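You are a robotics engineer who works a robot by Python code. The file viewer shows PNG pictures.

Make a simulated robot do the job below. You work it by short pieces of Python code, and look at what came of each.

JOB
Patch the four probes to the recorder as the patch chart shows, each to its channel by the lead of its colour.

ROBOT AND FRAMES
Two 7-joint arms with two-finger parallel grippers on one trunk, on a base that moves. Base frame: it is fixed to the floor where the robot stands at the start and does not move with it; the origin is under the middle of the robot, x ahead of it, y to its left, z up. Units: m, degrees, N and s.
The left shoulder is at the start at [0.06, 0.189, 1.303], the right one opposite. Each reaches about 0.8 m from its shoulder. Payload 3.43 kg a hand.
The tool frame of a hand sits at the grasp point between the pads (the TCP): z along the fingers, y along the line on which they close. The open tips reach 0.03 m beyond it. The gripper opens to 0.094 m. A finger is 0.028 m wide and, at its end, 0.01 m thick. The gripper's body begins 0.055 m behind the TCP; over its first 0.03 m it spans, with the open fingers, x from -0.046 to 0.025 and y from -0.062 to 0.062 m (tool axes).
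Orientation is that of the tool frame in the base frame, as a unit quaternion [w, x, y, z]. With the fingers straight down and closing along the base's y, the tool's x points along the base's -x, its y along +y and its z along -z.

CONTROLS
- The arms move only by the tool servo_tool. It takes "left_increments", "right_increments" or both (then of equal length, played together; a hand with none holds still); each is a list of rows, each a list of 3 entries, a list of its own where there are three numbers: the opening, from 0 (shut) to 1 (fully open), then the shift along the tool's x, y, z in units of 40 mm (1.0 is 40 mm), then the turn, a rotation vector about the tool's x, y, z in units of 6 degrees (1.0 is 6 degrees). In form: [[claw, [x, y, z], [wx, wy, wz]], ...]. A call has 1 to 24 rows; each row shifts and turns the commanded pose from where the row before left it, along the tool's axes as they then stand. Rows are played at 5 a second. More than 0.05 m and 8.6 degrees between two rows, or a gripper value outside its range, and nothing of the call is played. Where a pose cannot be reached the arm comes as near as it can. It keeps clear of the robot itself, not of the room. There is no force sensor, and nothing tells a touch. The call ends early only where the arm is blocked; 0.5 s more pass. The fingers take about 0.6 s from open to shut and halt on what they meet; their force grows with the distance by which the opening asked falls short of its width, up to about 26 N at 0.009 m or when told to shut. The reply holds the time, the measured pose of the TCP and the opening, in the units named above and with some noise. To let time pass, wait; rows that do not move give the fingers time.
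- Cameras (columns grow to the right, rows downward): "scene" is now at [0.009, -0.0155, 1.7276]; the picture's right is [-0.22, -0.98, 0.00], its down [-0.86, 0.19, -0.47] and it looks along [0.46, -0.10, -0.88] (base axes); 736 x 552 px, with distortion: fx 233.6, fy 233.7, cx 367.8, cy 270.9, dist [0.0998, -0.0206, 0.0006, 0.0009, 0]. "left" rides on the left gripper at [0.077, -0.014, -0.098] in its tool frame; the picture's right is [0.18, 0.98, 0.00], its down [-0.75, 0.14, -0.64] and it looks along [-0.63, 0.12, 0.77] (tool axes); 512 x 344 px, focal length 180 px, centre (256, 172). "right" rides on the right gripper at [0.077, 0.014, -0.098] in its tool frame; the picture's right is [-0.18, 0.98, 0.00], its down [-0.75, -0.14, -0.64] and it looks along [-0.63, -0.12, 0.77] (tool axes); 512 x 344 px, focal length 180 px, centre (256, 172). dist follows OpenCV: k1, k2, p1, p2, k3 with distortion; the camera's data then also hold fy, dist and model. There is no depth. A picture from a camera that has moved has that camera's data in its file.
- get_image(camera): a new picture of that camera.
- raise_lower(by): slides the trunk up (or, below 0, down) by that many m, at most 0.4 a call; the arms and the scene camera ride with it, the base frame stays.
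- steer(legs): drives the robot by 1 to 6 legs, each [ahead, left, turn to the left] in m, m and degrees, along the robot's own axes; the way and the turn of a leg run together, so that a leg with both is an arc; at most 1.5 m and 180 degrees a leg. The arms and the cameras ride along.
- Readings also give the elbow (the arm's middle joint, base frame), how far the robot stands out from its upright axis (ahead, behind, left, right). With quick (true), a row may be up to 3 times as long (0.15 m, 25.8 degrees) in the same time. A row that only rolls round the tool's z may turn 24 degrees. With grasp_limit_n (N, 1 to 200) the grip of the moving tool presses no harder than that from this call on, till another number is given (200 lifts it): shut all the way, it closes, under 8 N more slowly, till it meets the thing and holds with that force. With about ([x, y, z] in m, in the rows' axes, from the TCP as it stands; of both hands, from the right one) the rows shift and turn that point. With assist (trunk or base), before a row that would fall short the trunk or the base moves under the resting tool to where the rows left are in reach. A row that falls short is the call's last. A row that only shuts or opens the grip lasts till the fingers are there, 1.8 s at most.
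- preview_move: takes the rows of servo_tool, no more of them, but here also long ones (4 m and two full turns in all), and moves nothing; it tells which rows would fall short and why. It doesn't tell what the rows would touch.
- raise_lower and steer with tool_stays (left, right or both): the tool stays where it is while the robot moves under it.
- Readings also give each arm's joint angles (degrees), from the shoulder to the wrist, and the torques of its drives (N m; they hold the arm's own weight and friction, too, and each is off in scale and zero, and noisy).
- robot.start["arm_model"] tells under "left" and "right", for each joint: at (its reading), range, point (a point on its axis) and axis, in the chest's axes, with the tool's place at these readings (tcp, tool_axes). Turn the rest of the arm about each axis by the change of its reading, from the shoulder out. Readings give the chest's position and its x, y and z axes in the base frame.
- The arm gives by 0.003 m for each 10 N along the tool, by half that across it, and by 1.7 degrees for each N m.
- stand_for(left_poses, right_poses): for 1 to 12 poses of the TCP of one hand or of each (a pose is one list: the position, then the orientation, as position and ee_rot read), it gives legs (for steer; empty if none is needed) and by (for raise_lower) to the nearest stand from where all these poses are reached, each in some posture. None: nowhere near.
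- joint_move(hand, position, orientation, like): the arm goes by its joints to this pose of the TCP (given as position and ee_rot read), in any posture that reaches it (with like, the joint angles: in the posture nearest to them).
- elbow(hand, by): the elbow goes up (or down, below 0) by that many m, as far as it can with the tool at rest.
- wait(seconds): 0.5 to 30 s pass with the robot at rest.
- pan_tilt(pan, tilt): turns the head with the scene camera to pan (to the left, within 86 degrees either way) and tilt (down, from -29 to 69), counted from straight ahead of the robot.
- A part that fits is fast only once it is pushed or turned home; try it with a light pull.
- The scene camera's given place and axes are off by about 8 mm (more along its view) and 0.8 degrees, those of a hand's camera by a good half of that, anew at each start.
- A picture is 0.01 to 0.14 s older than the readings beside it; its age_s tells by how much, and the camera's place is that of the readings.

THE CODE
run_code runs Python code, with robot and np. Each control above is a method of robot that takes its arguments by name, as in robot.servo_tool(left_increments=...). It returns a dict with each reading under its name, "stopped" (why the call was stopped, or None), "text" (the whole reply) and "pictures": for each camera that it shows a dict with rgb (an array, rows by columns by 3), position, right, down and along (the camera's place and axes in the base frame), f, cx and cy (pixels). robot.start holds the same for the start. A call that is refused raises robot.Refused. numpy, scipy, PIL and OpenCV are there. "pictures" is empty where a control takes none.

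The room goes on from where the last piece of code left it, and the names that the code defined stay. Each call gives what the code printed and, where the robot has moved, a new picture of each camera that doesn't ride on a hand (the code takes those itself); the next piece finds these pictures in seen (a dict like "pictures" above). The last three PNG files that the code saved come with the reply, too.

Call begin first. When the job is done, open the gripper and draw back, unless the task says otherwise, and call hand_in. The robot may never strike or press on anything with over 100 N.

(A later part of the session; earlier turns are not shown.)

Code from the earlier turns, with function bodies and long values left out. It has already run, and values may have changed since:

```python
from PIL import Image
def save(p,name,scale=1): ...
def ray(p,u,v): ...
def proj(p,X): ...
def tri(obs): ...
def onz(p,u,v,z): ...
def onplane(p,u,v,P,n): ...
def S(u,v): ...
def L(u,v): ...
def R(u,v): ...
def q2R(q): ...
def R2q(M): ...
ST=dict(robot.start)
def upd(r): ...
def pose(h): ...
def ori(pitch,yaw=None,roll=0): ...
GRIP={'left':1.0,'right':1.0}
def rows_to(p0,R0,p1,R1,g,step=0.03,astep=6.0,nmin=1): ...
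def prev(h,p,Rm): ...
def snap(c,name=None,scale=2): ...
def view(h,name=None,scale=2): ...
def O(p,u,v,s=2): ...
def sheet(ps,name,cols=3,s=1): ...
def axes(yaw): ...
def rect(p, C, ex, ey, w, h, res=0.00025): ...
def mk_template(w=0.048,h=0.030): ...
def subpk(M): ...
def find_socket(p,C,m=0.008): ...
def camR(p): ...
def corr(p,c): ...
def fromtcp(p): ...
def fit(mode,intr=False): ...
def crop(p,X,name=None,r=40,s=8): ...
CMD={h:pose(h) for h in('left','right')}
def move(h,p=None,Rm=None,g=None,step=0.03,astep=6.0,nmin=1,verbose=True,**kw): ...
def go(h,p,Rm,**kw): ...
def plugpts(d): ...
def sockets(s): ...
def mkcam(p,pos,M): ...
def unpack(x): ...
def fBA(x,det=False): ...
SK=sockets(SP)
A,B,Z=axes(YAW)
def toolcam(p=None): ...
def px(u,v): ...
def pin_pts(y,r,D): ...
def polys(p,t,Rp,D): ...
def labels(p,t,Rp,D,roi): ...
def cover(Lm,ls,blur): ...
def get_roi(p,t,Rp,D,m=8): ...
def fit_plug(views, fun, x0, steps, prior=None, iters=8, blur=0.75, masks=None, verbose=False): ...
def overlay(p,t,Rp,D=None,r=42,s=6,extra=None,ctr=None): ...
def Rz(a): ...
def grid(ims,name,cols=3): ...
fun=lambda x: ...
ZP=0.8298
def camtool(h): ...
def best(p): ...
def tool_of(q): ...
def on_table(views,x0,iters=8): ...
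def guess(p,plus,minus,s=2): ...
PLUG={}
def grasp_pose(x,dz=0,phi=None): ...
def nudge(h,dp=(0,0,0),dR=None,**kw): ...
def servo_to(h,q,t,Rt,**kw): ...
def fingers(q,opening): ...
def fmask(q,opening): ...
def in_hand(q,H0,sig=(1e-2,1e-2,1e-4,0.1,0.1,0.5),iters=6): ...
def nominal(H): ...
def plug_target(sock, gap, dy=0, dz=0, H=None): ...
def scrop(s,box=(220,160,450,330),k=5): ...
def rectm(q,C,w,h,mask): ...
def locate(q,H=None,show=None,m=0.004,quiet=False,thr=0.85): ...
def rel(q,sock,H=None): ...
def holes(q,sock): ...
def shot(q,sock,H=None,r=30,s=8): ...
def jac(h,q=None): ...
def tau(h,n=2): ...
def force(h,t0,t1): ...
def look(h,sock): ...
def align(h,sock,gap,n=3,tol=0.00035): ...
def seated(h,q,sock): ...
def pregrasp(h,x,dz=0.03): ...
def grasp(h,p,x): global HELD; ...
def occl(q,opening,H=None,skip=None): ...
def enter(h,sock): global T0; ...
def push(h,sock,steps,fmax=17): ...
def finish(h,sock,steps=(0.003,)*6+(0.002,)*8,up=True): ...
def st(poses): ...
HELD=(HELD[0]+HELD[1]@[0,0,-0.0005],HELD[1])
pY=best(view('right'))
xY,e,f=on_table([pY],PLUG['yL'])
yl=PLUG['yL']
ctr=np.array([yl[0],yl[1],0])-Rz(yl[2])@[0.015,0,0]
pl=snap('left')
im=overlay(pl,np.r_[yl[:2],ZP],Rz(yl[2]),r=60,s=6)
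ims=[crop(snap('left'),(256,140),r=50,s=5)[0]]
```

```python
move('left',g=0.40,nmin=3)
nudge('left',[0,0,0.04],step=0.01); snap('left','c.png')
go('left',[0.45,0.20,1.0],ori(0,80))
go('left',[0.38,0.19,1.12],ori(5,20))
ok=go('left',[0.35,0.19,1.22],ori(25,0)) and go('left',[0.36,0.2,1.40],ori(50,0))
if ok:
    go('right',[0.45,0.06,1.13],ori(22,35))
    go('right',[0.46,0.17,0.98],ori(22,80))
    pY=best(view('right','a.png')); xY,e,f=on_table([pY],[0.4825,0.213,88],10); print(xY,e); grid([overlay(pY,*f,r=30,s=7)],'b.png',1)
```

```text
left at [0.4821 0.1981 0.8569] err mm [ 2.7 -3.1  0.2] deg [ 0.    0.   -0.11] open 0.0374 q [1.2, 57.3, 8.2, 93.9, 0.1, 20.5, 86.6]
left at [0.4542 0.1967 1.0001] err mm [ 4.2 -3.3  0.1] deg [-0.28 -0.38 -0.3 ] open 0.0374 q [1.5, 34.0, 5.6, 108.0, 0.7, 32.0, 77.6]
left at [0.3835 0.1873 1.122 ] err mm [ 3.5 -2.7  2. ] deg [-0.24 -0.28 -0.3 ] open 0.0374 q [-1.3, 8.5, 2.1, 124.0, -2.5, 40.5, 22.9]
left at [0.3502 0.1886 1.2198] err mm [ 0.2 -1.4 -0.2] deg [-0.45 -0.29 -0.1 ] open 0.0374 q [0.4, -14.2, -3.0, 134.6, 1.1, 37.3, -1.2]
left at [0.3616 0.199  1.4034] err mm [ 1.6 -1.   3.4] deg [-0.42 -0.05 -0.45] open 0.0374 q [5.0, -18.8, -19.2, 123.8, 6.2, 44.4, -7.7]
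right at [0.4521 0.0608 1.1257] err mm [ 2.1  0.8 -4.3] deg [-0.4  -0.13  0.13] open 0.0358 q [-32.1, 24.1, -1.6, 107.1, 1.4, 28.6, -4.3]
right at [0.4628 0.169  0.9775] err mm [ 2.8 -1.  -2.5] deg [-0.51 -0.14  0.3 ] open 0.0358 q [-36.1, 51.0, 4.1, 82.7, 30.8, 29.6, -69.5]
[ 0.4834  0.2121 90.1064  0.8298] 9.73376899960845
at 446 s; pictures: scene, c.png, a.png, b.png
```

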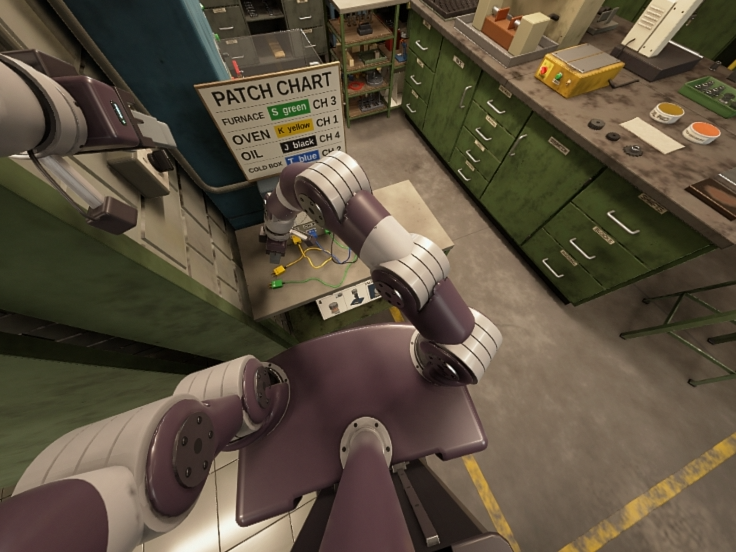

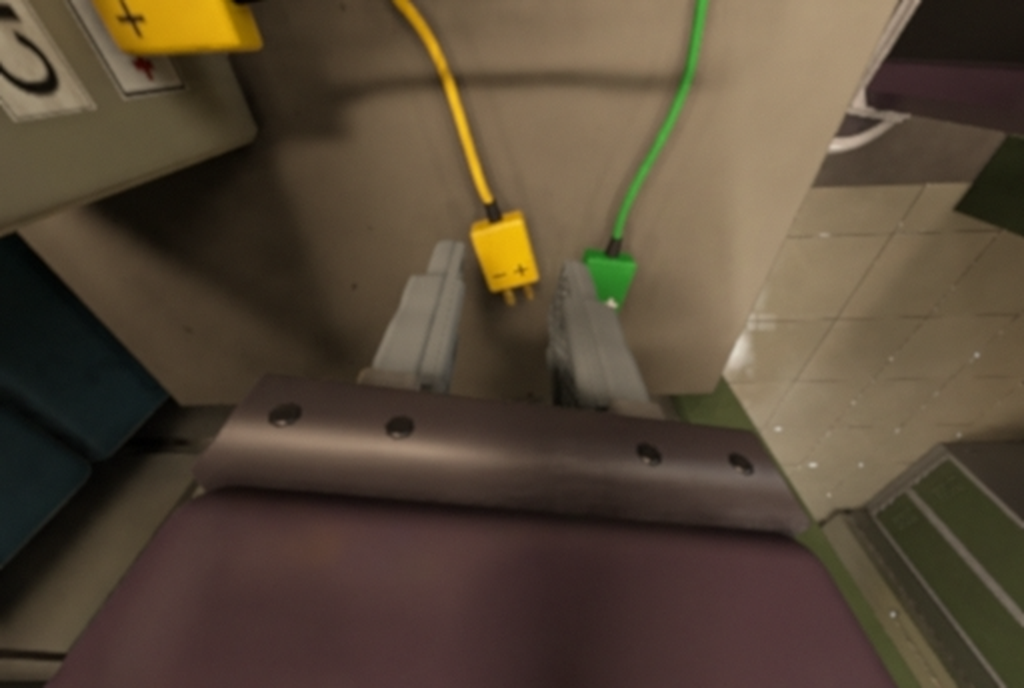

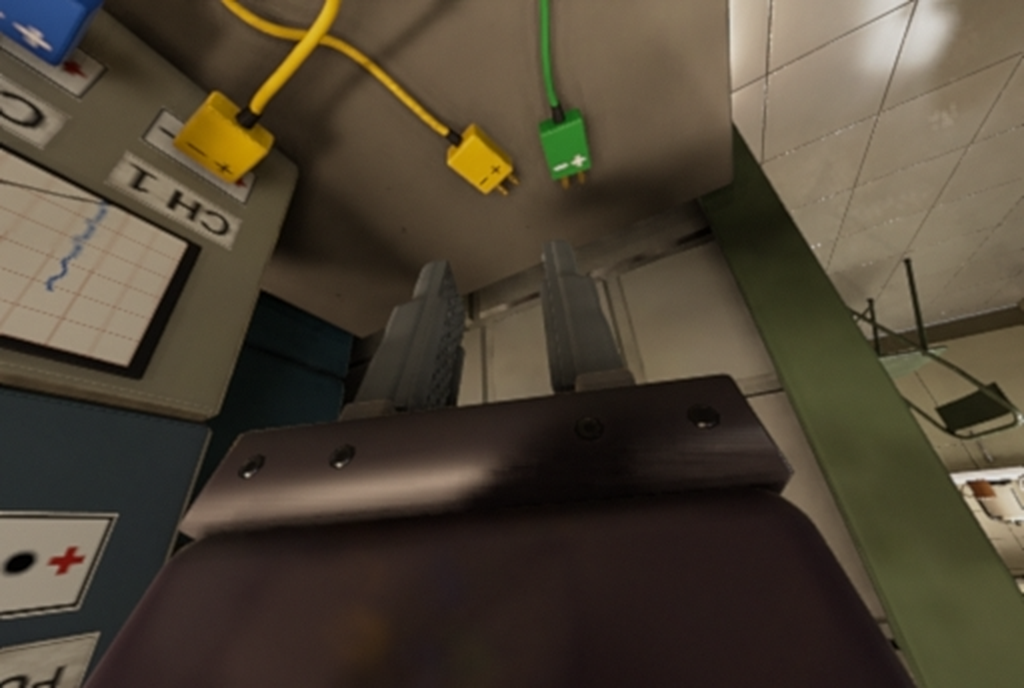

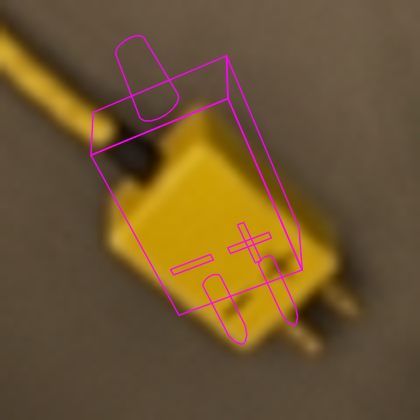

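```python
g=guess(pY,(497,171),(484,183)); print(g); g[2]=112
xY,e,f=on_table([pY],g,10); print(xY,e); grid([overlay(pY,*f,r=30,s=7)],'b.png',1)
for dz in(0.03,0):
    t,Rt=grasp_pose(xY,dz); print(prev('right',t,Rt))
for nm,v in dict(tcp=(0,0,0),cam=(0.077,0.014,-0.098),w1=(0,0,-0.135),w2=(0,0,-0.205),body=(0.025,-0.062,-0.085)).items():
    X=t+Rt@v; print(nm,'A %.3f B %.3f z %.3f'%((X-SK['CH1'])@A,X@B,X[2]))
```

```text
[   0.4761    0.2215 -246.3002]
[  0.4762   0.2193 113.3072   0.8298] 6.42846467417061
every row is in reach
every row is in reach
tcp A -0.098 B 0.102 z 0.859
cam A -0.087 B -0.006 z 0.921
w1 A -0.087 B 0.053 z 0.984
w2 A -0.081 B 0.027 z 1.049
body A -0.026 B 0.063 z 0.928
at 446 s; pictures: scene, b.png
```

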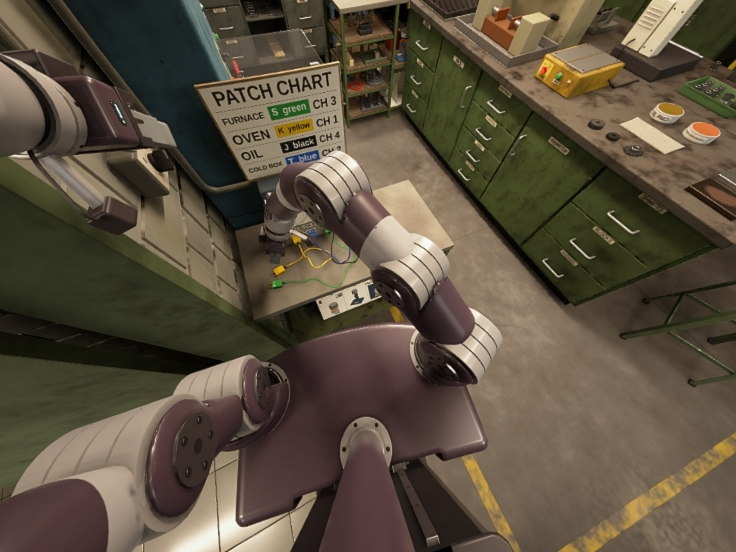

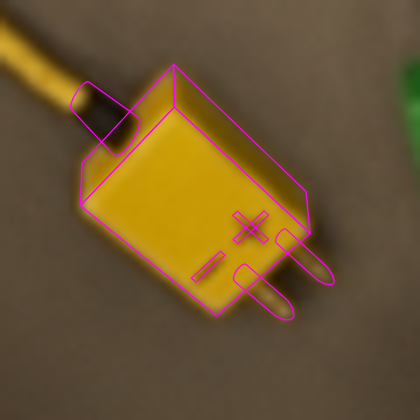

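```python
go('right',np.array([0.475,0.19,0.93]),ori(22,105),step=0.015)
p,x,f=pregrasp('right',xY); grid([overlay(p,*f,r=36,s=7)],'b.png',1); save(p,'a.png',2)
Image.fromarray(scrop(snap('scene'),(240,150,400,310),6)).save('c.png')
```

```text
right at [0.4796 0.1893 0.9275] err mm [ 4.6 -0.7 -2.5] deg [-0.31  0.15  0.18] open 0.0358 q [-34.8, 67.6, 0.9, 62.8, 29.5, 45.1, -90.7]
right at [0.4916 0.1906 0.885 ] err mm [ 3.2 -0.2 -4. ] deg [-0.36  0.02  0.15] open 0.0341 q [-33.8, 79.6, -1.8, 49.6, 27.6, 52.0, -96.9]
[  0.4773   0.2196 112.5194   0.8298] 6.736983509503637
at 450 s; pictures: scene, b.png, a.png, c.png
```

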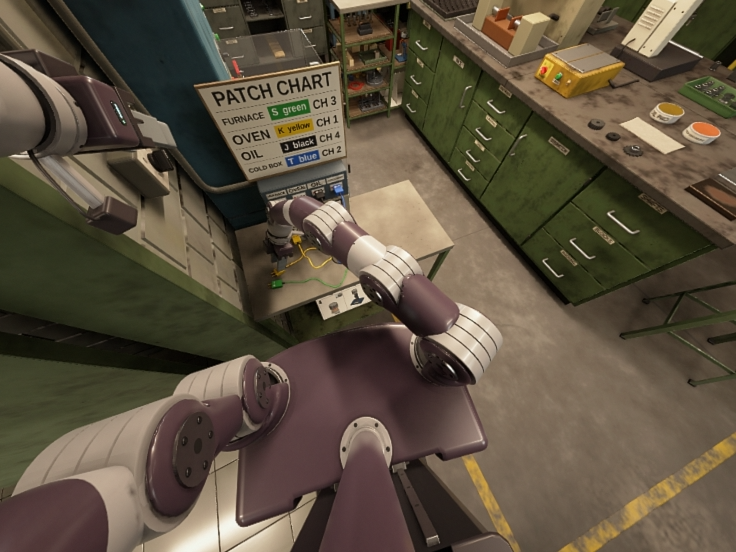

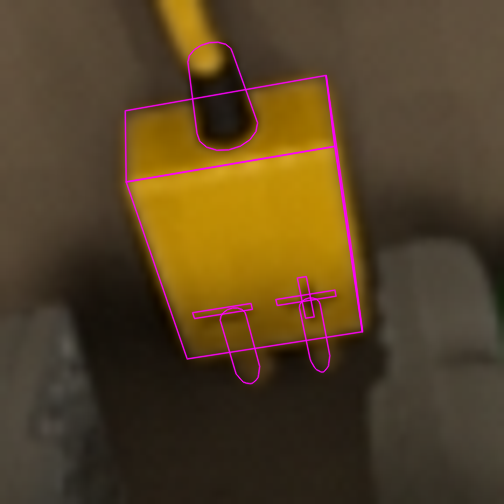

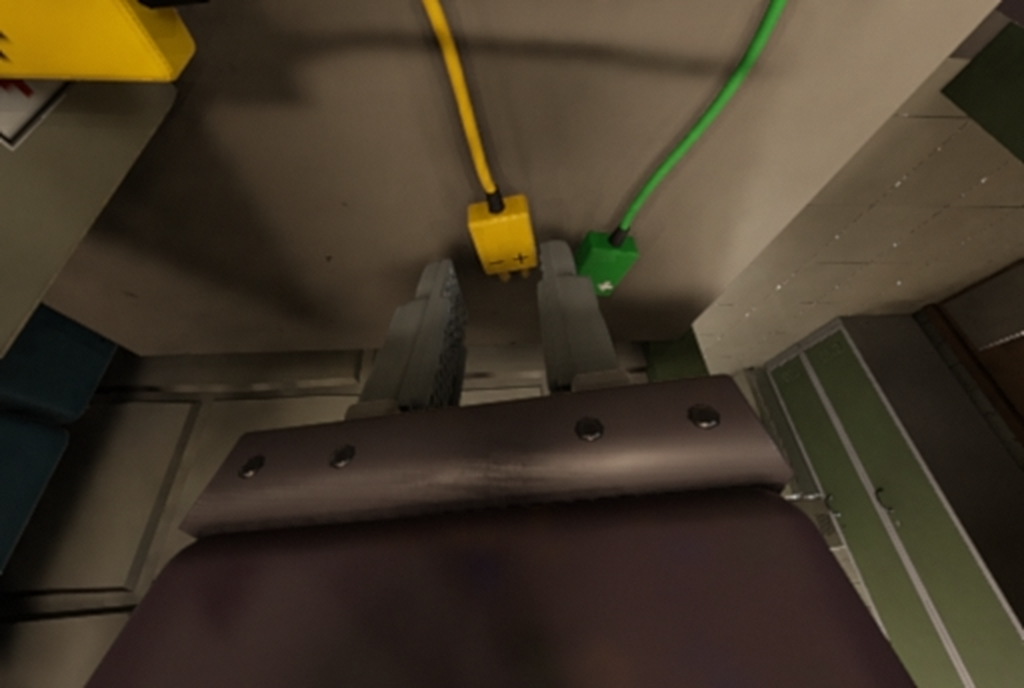

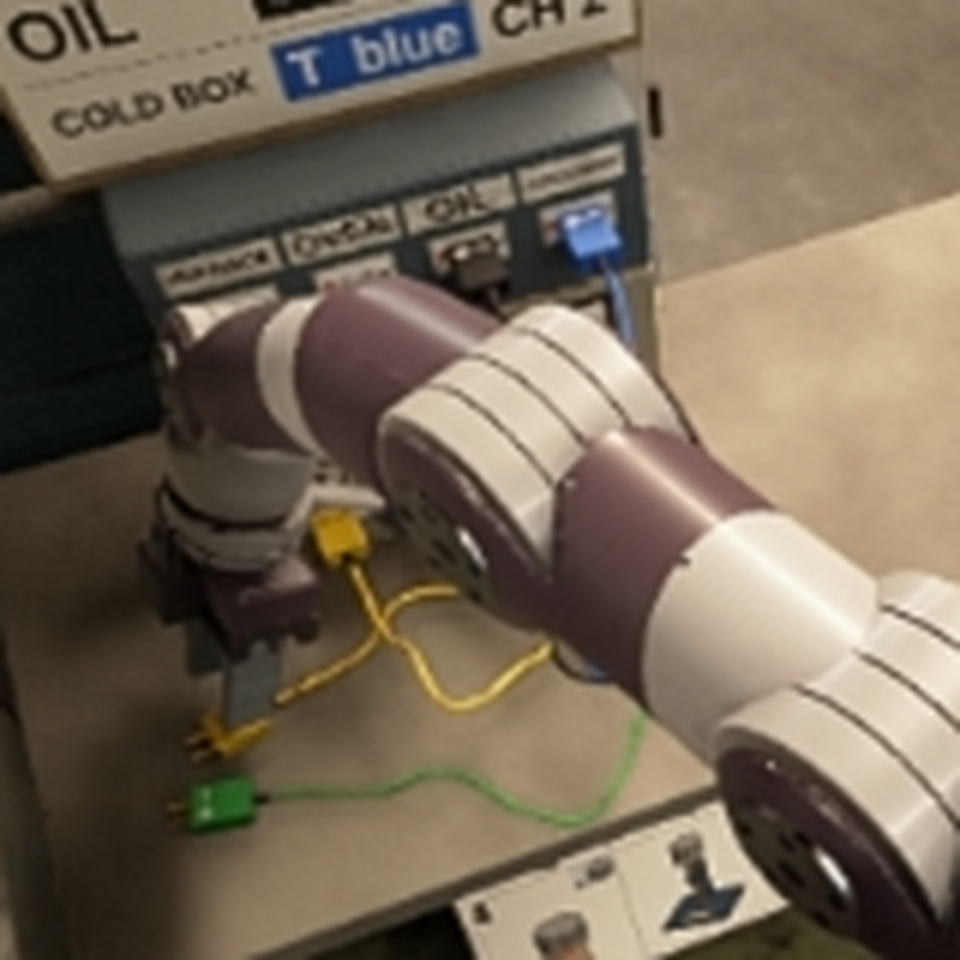

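```python
ims=grasp('right',p,x); grid(ims,'b.png')
HELD=nominal(HELD); HELD=(HELD[0]+HELD[1]@[0,0,-0.0005],HELD[1])
go('right',[0.46,0.17,0.96],ori(22,75),step=0.012,astep=4)
p=best(view('right','a.png')); _=in_hand(p,HELD)
Image.fromarray(scrop(snap('scene'),(240,170,400,330),6)).save('c.png')
```

```text
[  0.4776   0.2189 110.7034   0.8297] e 7.2 plug in tool [-0.0128 -0.0003  0.0482] [0.4889 0.1915 0.8698]
[  0.4767   0.2192 113.7634   0.8298] e 6.8 plug in tool [-0.0181  0.0016  0.0402] [0.4895 0.1898 0.8601]
right at [0.4886 0.1901 0.8609] err mm [ 2.7  0.4 -3.4] deg [-0.35  0.1   0.27] open 0.0248 q [-33.8, 81.3, -0.5, 49.4, 29.6, 48.4, -96.7]
z 0.8601145418201481 0.8605210642249184
 in-hand change mm [ 1.18  0.37 -0.02] deg [-0.  -0.   0.3] sd [0.17 0.22 0.1 ] [0.1  0.1  0.38] e 7.1
 in-hand change mm [-0.57  0.16 -0.01] deg [-0.   -0.    0.33] sd [0.14 0.2  0.1 ] [0.1  0.1  0.35] e 6.6
[-0.0186  0.0005  0.0406] 0.0248
right at [0.4625 0.1698 0.9566] err mm [ 2.5 -0.2 -3.4] deg [-0.38  0.05  0.11] open 0.0248 q [-36.7, 51.2, 7.8, 81.8, 32.4, 25.2, -66.2]
 in-hand change mm [0.66 0.05 0.  ] deg [ 0.    0.01 -0.11] sd [0.19 0.21 0.1 ] [0.1  0.1  0.36] e 5.2
at 458 s; pictures: scene, b.png, a.png, c.png
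```

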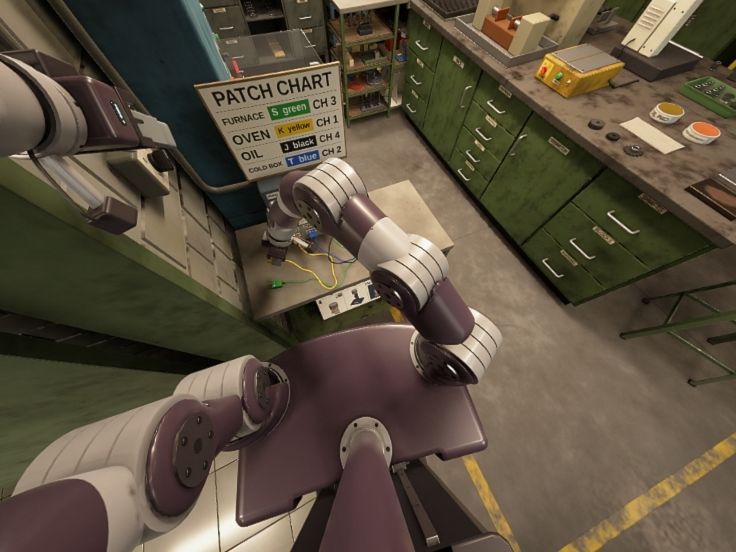

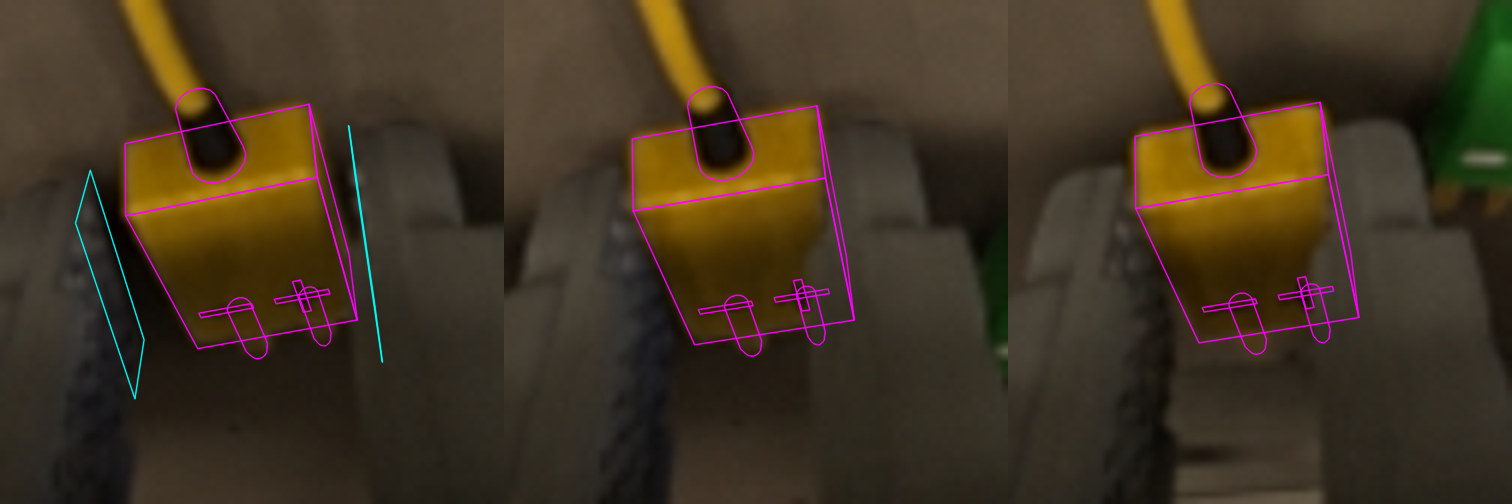

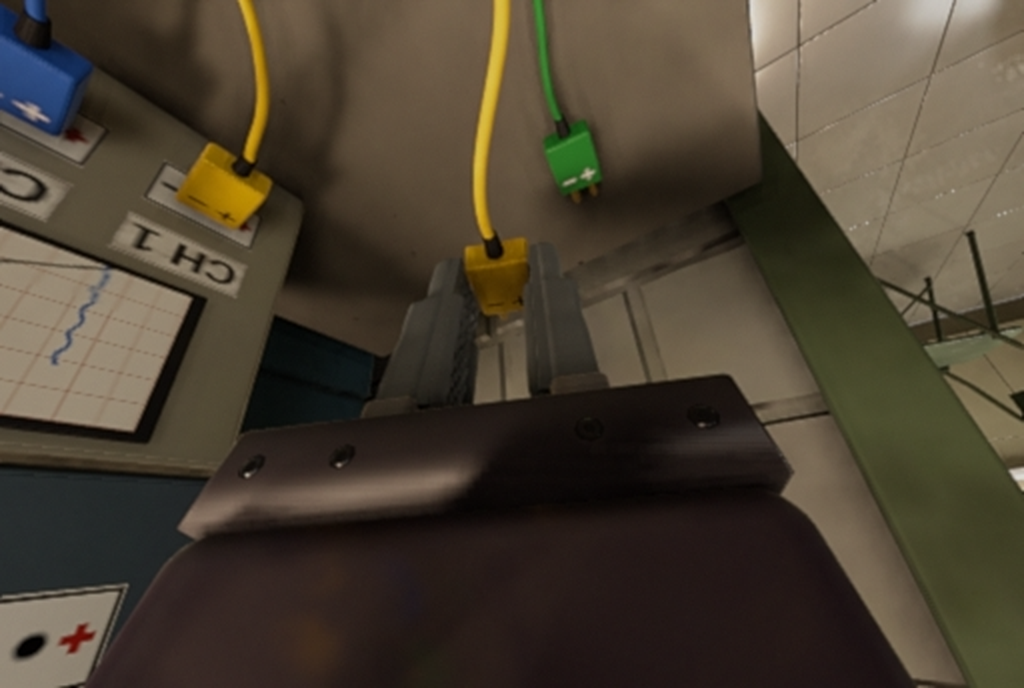

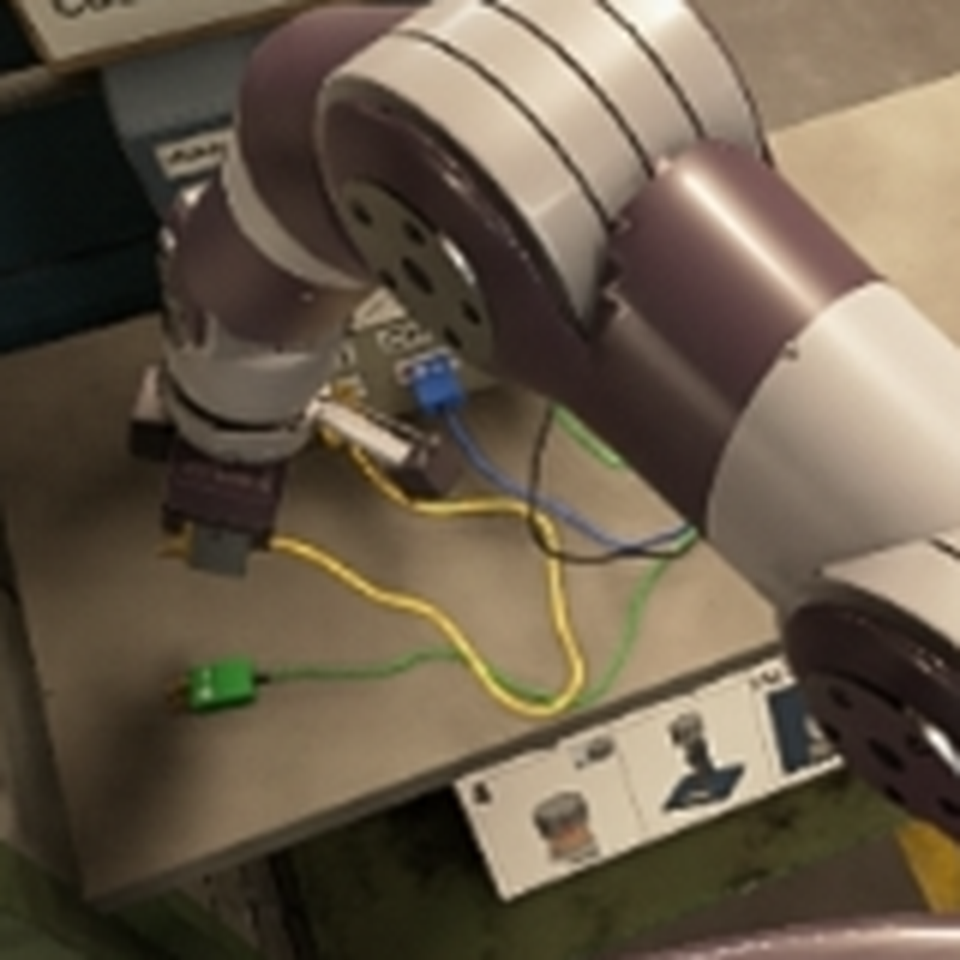

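```python
go('right',*plug_target('OVEN',0.085,dy=0.04,dz=0.0),step=0.018)
go('right',*plug_target('OVEN',0.04,dz=0.008),step=0.015)
p=best(view('right','b.png'))
grid(enter('right','OVEN'),'a.png')
```

```text
right at [0.4896 0.084  1.0695] err mm [ 1.9 -1.4 -2.6] deg [-0.24 -0.04  0.  ] open 0.0248 q [-36.4, 34.7, 3.4, 94.8, -21.1, 28.5, 43.1]
right at [0.5412 0.055  1.079 ] err mm [ 2.2  1.1 -1.1] deg [-0.16 -0.15  0.25] open 0.0248 q [-29.6, 39.1, 0.9, 87.6, -14.2, 31.9, 29.9]
 locate 9 shift [ 0.03 -0.67 -0.78] [-0.01  0.01 -0.01] rms px 0.10 
 tips to OVEN mm (in,left,up) [-23.57   0.2    5.85] face gap 38.1 deg [-0.23 -0.12  0.19]
 locate 9 shift [-0.5  -0.16 -0.93] [0.   0.   0.01] rms px 0.12 
 tips to OVEN mm (in,left,up) [-6.31 -0.23 -0.65] face gap 20.8 deg [-0.22 -0.09  0.14]
 in-hand change mm [-1.47  0.3   0.03] deg [-0.02  0.02  0.01] sd [0.2  0.14 0.1 ] [0.1  0.1  0.23] e 9.2
 locate 8 shift [-0.55  0.07 -0.19] [ 0.05 -0.04 -0.01] rms px 0.13 
 tips to OVEN mm (in,left,up) [-2.75 -0.04  1.19] face gap 17.3 deg [ 0.2  -0.23 -0.31]
 locate 8 shift [-0.22  0.11 -0.14] [ 0.04 -0.03  0.  ] rms px 0.14 
 tips to OVEN mm (in,left,up) [-1.77 -0.28 -0.32] face gap 16.3 deg [-0.08  0.46  0.18]
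 locate 8 shift [-0.52  0.25 -0.41] [ 0.02 -0.06 -0.01] rms px 0.13 
 tips to OVEN mm (in,left,up) [-2.1  -0.35  0.47] face gap 16.6 deg [ 0.18 -0.1   0.21]
 locate 8 shift [-0.78 -0.38  0.06] [ 0.04 -0.05 -0.04] rms px 0.13 
 tips to OVEN mm (in,left,up) [0.63 0.12 0.49] face gap 13.9 deg [ 0.16 -0.11  0.19]
 F [ 0.1 -0.  -0. ]
 locate 8 shift [-0.37  0.05  0.3 ] [ 0.03 -0.03 -0.01] rms px 0.14 
 tips to OVEN mm (in,left,up) [ 2.46 -0.2   0.68] face gap 12.0 deg [ 0.07 -0.13  0.16]
 F [ 2.4  0.4 -2. ]
 in-hand change mm [0.33 0.12 0.  ] deg [-0.01 -0.02 -0.05] sd [0.19 0.21 0.1 ] [0.1  0.1  0.36] e 8.4
at 474 s; pictures: scene, b.png, a.png
```

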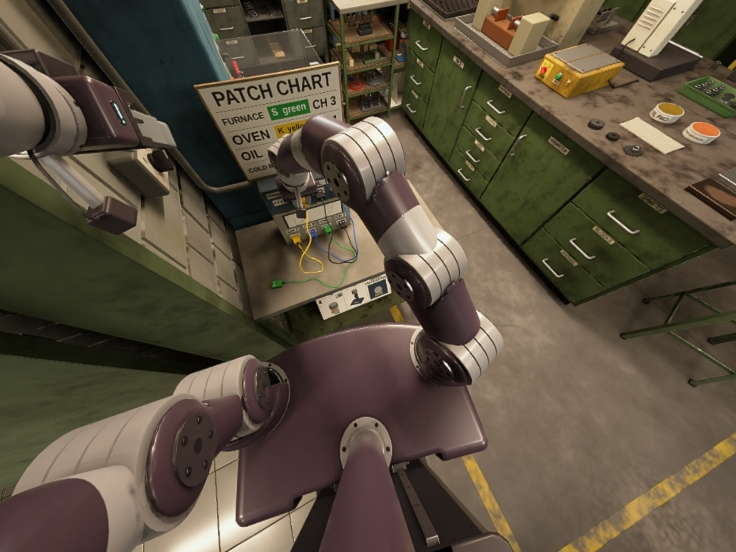

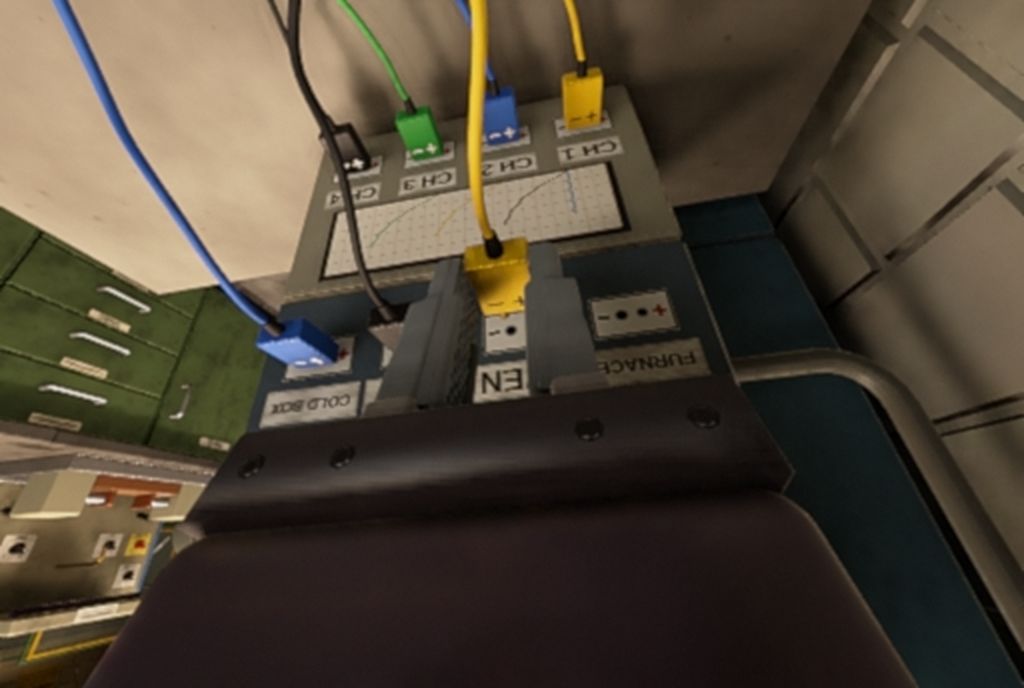

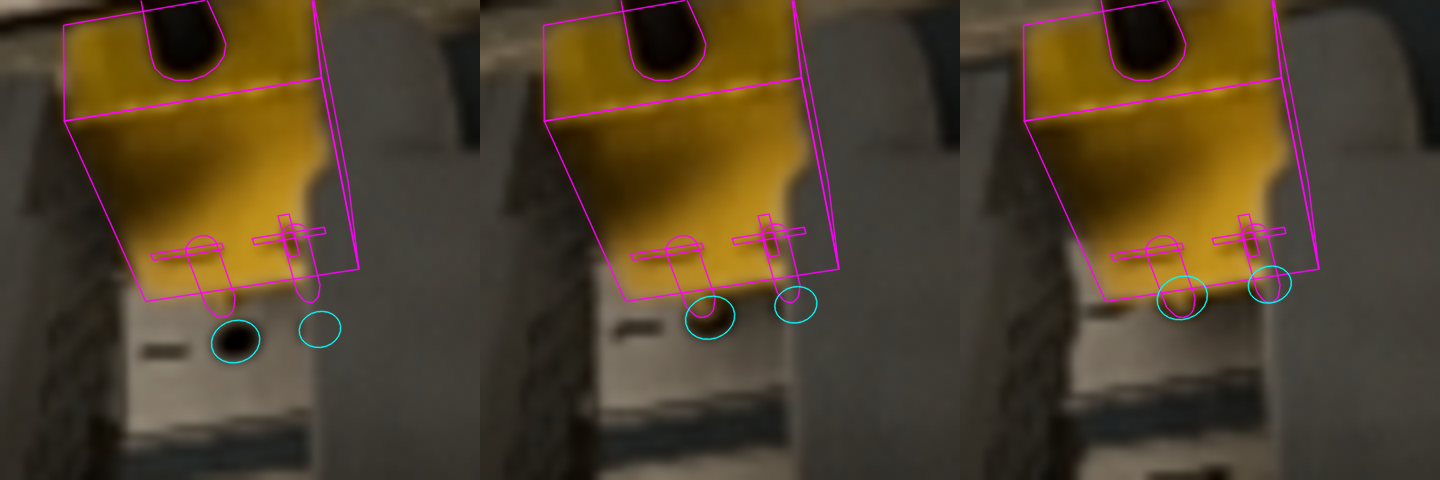

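```python
if finish('right','OVEN'):
    go('right',SK['FURNACE']-A*0.07+Z*0.075+B*0.03,ori(25,10))
    q=locate(best(view('right','a.png'))); grid([seated('right',q,n) for n in('OVEN','OIL','COLD')],'b.png',3)
```

```text
tips to OVEN mm (in,left,up) [ 5.58 -0.1   0.66] face gap 8.9 deg [-0.01 -0.09  0.02]
   F [ 2.4  1.2 -1.5]
 tips to OVEN mm (in,left,up) [ 6.64 -0.09  0.74] face gap 7.9 deg [-0.05  0.09  0.1 ]
   F [ 5.2  1.2 -0.7]
 tips to OVEN mm (in,left,up) [ 8.86 -0.11  0.67] face gap 5.6 deg [-0.1   0.39  0.15]
   F [ 7.9 -0.1 -0.3]
 tips to OVEN mm (in,left,up) [12.91 -0.23  0.7 ] face gap 1.6 deg [-0.06  0.31  0.25]
   F [ 6.5  0.4 -0.4]
 tips to OVEN mm (in,left,up) [13.22 -0.14  0.65] face gap 1.3 deg [-0.21  0.51 -0.16]
   F [8.9 1.3 0.4]
 tips to OVEN mm (in,left,up) [13.43  0.13  0.58] face gap 1.1 deg [-0.21  0.82 -0.15]
   F [13.4  0.5  0.2]
 tips to OVEN mm (in,left,up) [13.44  0.23  0.44] face gap 1.1 deg [-0.13  0.96  0.02]
   F [17.5 -0.2 -1.1]
light pull
 tips to OVEN mm (in,left,up) [13.28  0.25  0.51] face gap 1.2 deg [-0.01 -0.51  0.04]
   F [-4.7  0.1 -1.8]
 tips to OVEN mm (in,left,up) [13.42  0.3   0.43] face gap 1.1 deg [-0.09  0.4   0.02]
   F [ 8.2 -0.1 -0.9]
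 in-hand change mm [ 0.38 -0.02  0.04] deg [-0.   -0.03 -0.31] sd [0.17 0.2  0.1 ] [0.1  0.1  0.34] e 7.6
right at [0.5273 0.1465 1.113 ] err mm [ 1.8  1.7 -3.1] deg [-0.4  -0.07 -0.22] open 0.0361 q [-40.1, 43.8, -1.8, 75.5, -18.8, 42.3, 41.9]
 locate 8 shift [-0.71 -0.07 -0.49] [ 0.03 -0.08 -0.02] rms px 0.07 
 seated OVEN mm (in,left,up) [ 0.43 -0.3   0.07] [-0.6 -1.2 -0.2] e 7.8
 seated OIL mm (in,left,up) [ 1.19 -0.52  0.07] [ 0.4 -1.1  0.8] e 8.2
 seated COLD mm (in,left,up) [ 0.24 -0.6   0.13] [-0.8 -0.3  0.3] e 8.6
at 495 s; pictures: scene, a.png, b.png
```

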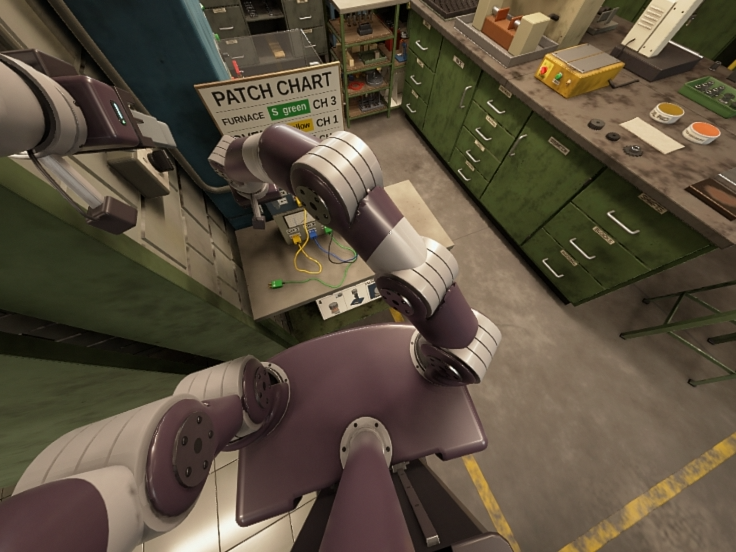

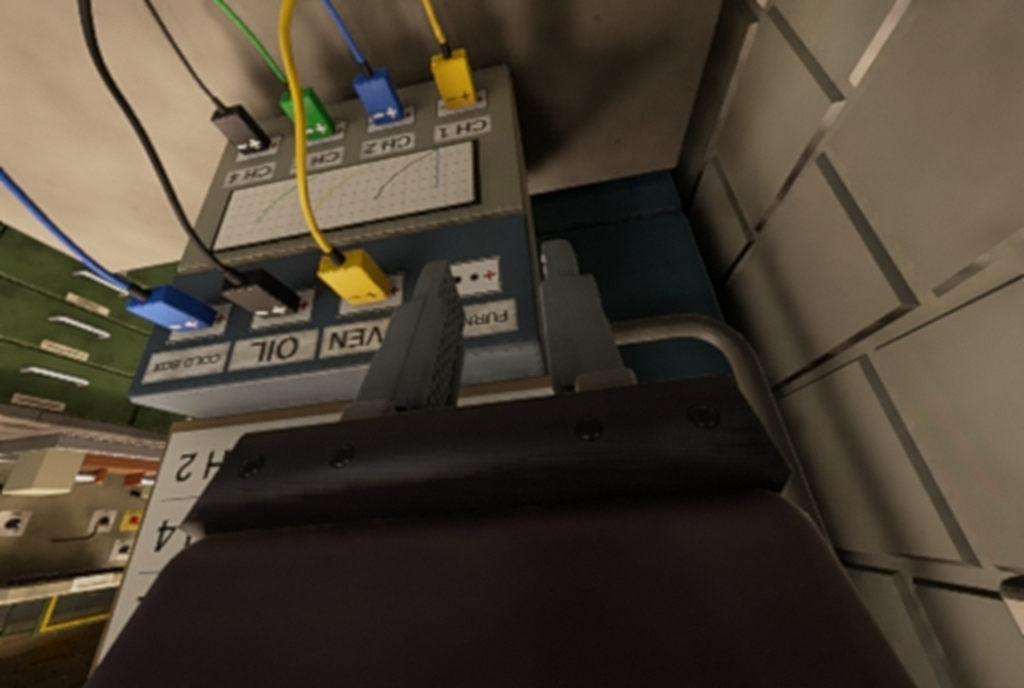

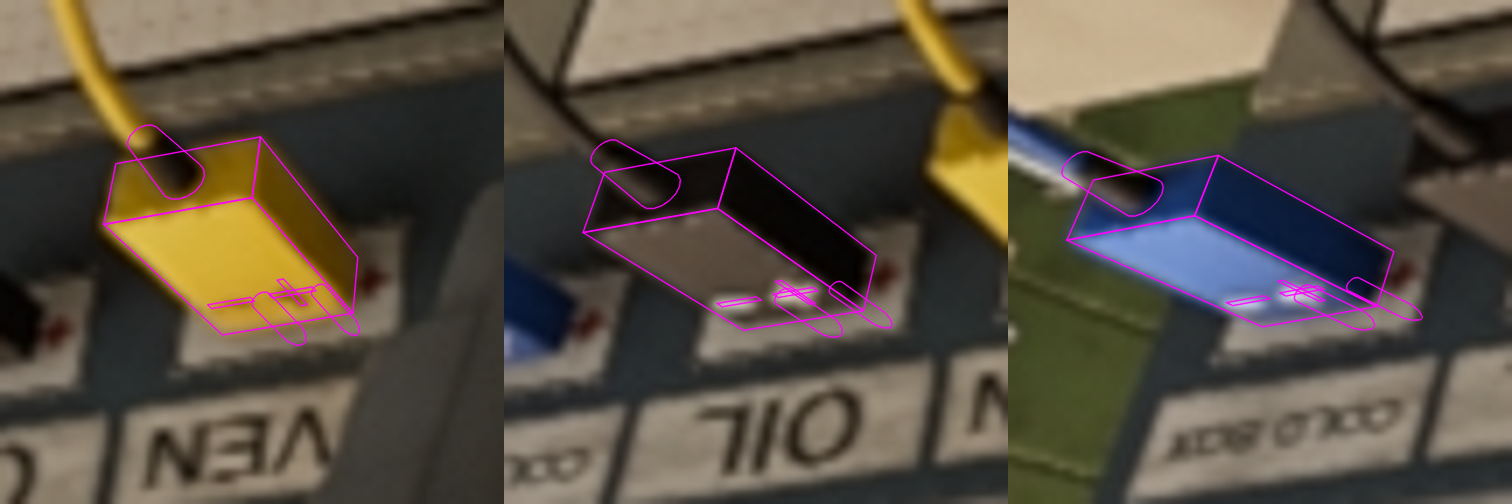

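```python
go('right',[0.45,0.19,1.08],ori(22,30),step=0.02)
go('right',[0.42,0.21,0.96],ori(22,75),step=0.02)
pG=best(view('right')); xG,e,f=on_table([pG],PLUG['gL'],8); print(xG,e); ims=[overlay(pG,*f,r=36,s=7)]
p,x,f=pregrasp('right',xG); grid(ims+[overlay(p,*f,r=36,s=7)],'b.png',2); save(p,'a.png',2)
```

```text
right at [0.4504 0.1922 1.0759] err mm [ 0.4  2.2 -4.1] deg [-0.34 -0.43  0.27] open 0.0361 q [-46.6, 39.7, 2.4, 84.6, -12.1, 32.7, 25.3]
right at [0.4232 0.2077 0.9568] err mm [ 3.2 -2.3 -3.2] deg [-0.5  -0.24  0.37] open 0.0361 q [-43.5, 48.7, 11.6, 81.0, 29.4, 22.5, -57.6]
[ 0.4296  0.232  89.6568  0.8298] 5.525764800896385
right at [0.4326 0.1994 0.8853] err mm [ 3.1 -1.6 -3.7] deg [-0.08  0.06  0.44] open 0.034 q [-39.9, 58.6, 16.1, 69.6, 39.6, 26.7, -84.6]
[ 0.4293  0.2309 90.0682  0.8298] 5.815601827262682
at 501 s; pictures: scene, b.png, a.png
```

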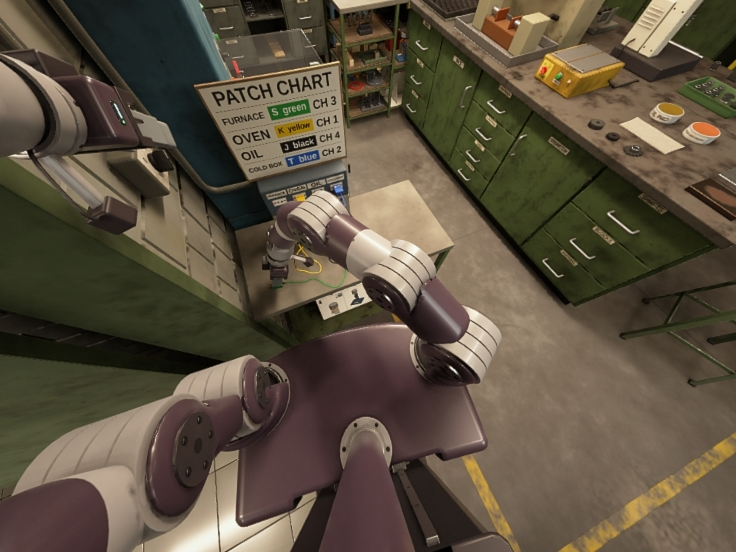

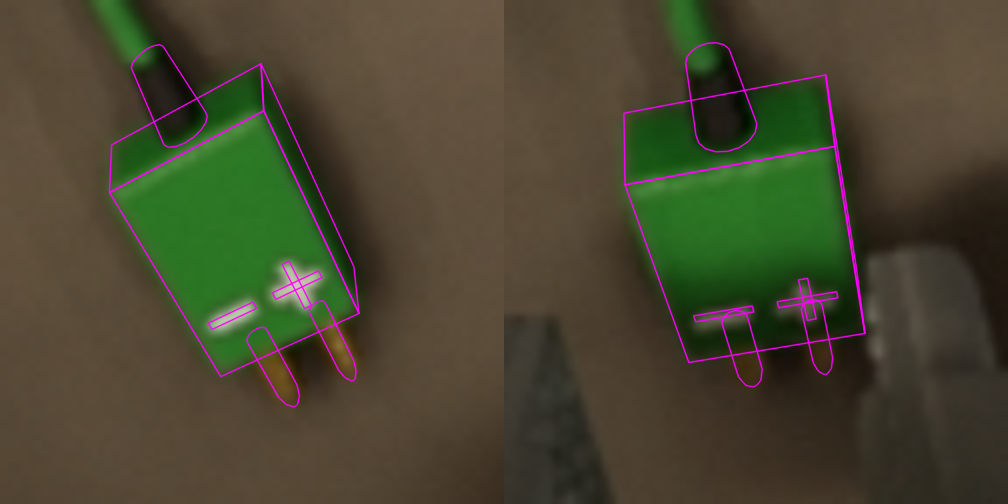

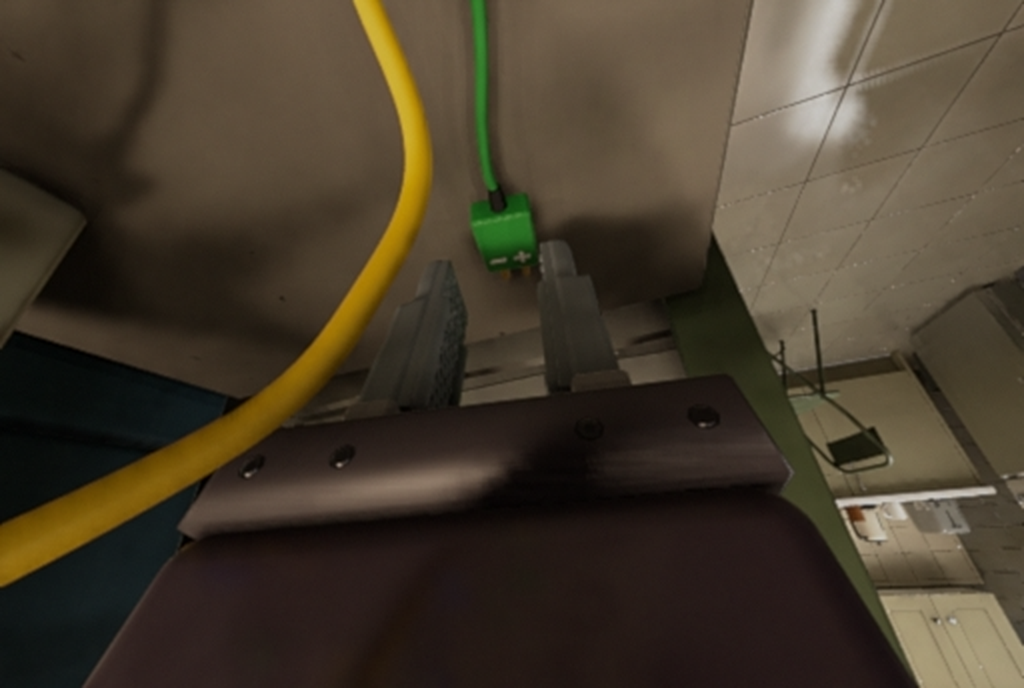

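```python
ims=grasp('right',p,x); grid(ims,'b.png')
HELD=nominal(HELD); HELD=(HELD[0]+HELD[1]@[0,0,-0.0005],HELD[1])
go('right',[0.385,0.185,0.93],ori(22,80),step=0.012,astep=4)
p=best(view('right','a.png')); _=in_hand(p,HELD)
Image.fromarray(scrop(snap('scene'),(240,170,400,330),6)).save('c.png')
```

```text
[ 0.4291  0.2325 89.2189  0.8298] e 6.3 plug in tool [-0.013  0.     0.051] [0.4291 0.2014 0.8723]
[ 0.4284  0.2312 90.0288  0.8298] e 6.0 plug in tool [-0.0173  0.0002  0.0386] [0.4281 0.2007 0.8592]
right at [0.4287 0.2014 0.8596] err mm [ 2.6 -0.3 -2.6] deg [-0.53 -0.16 -0.01] open 0.0248 q [-40.4, 61.8, 16.9, 67.2, 41.3, 25.0, -85.1]
z 0.8592194495179649 0.8594484874366539
 in-hand change mm [ 0.27  0.53 -0.01] deg [0.   0.01 0.22] sd [0.22 0.24 0.1 ] [0.1 0.1 0.4] e 5.2
 in-hand change mm [-0.23  0.38 -0.02] deg [0.01 0.04 0.51] sd [0.19 0.21 0.1 ] [0.1  0.1  0.35] e 6.7
[-0.0173  0.0009  0.0388] 0.0248
right at [0.3875 0.1837 0.9263] err mm [ 2.5 -1.3 -3.7] deg [-0.32 -0.15  0.29] open 0.0248 q [-43.4, 42.6, 23.2, 84.2, 47.3, 17.5, -80.8]
 in-hand change mm [ 0.83  0.6  -0.  ] deg [0.   0.02 0.2 ] sd [0.18 0.2  0.1 ] [0.1  0.1  0.35] e 5.2
at 509 s; pictures: scene, b.png, a.png, c.png
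```

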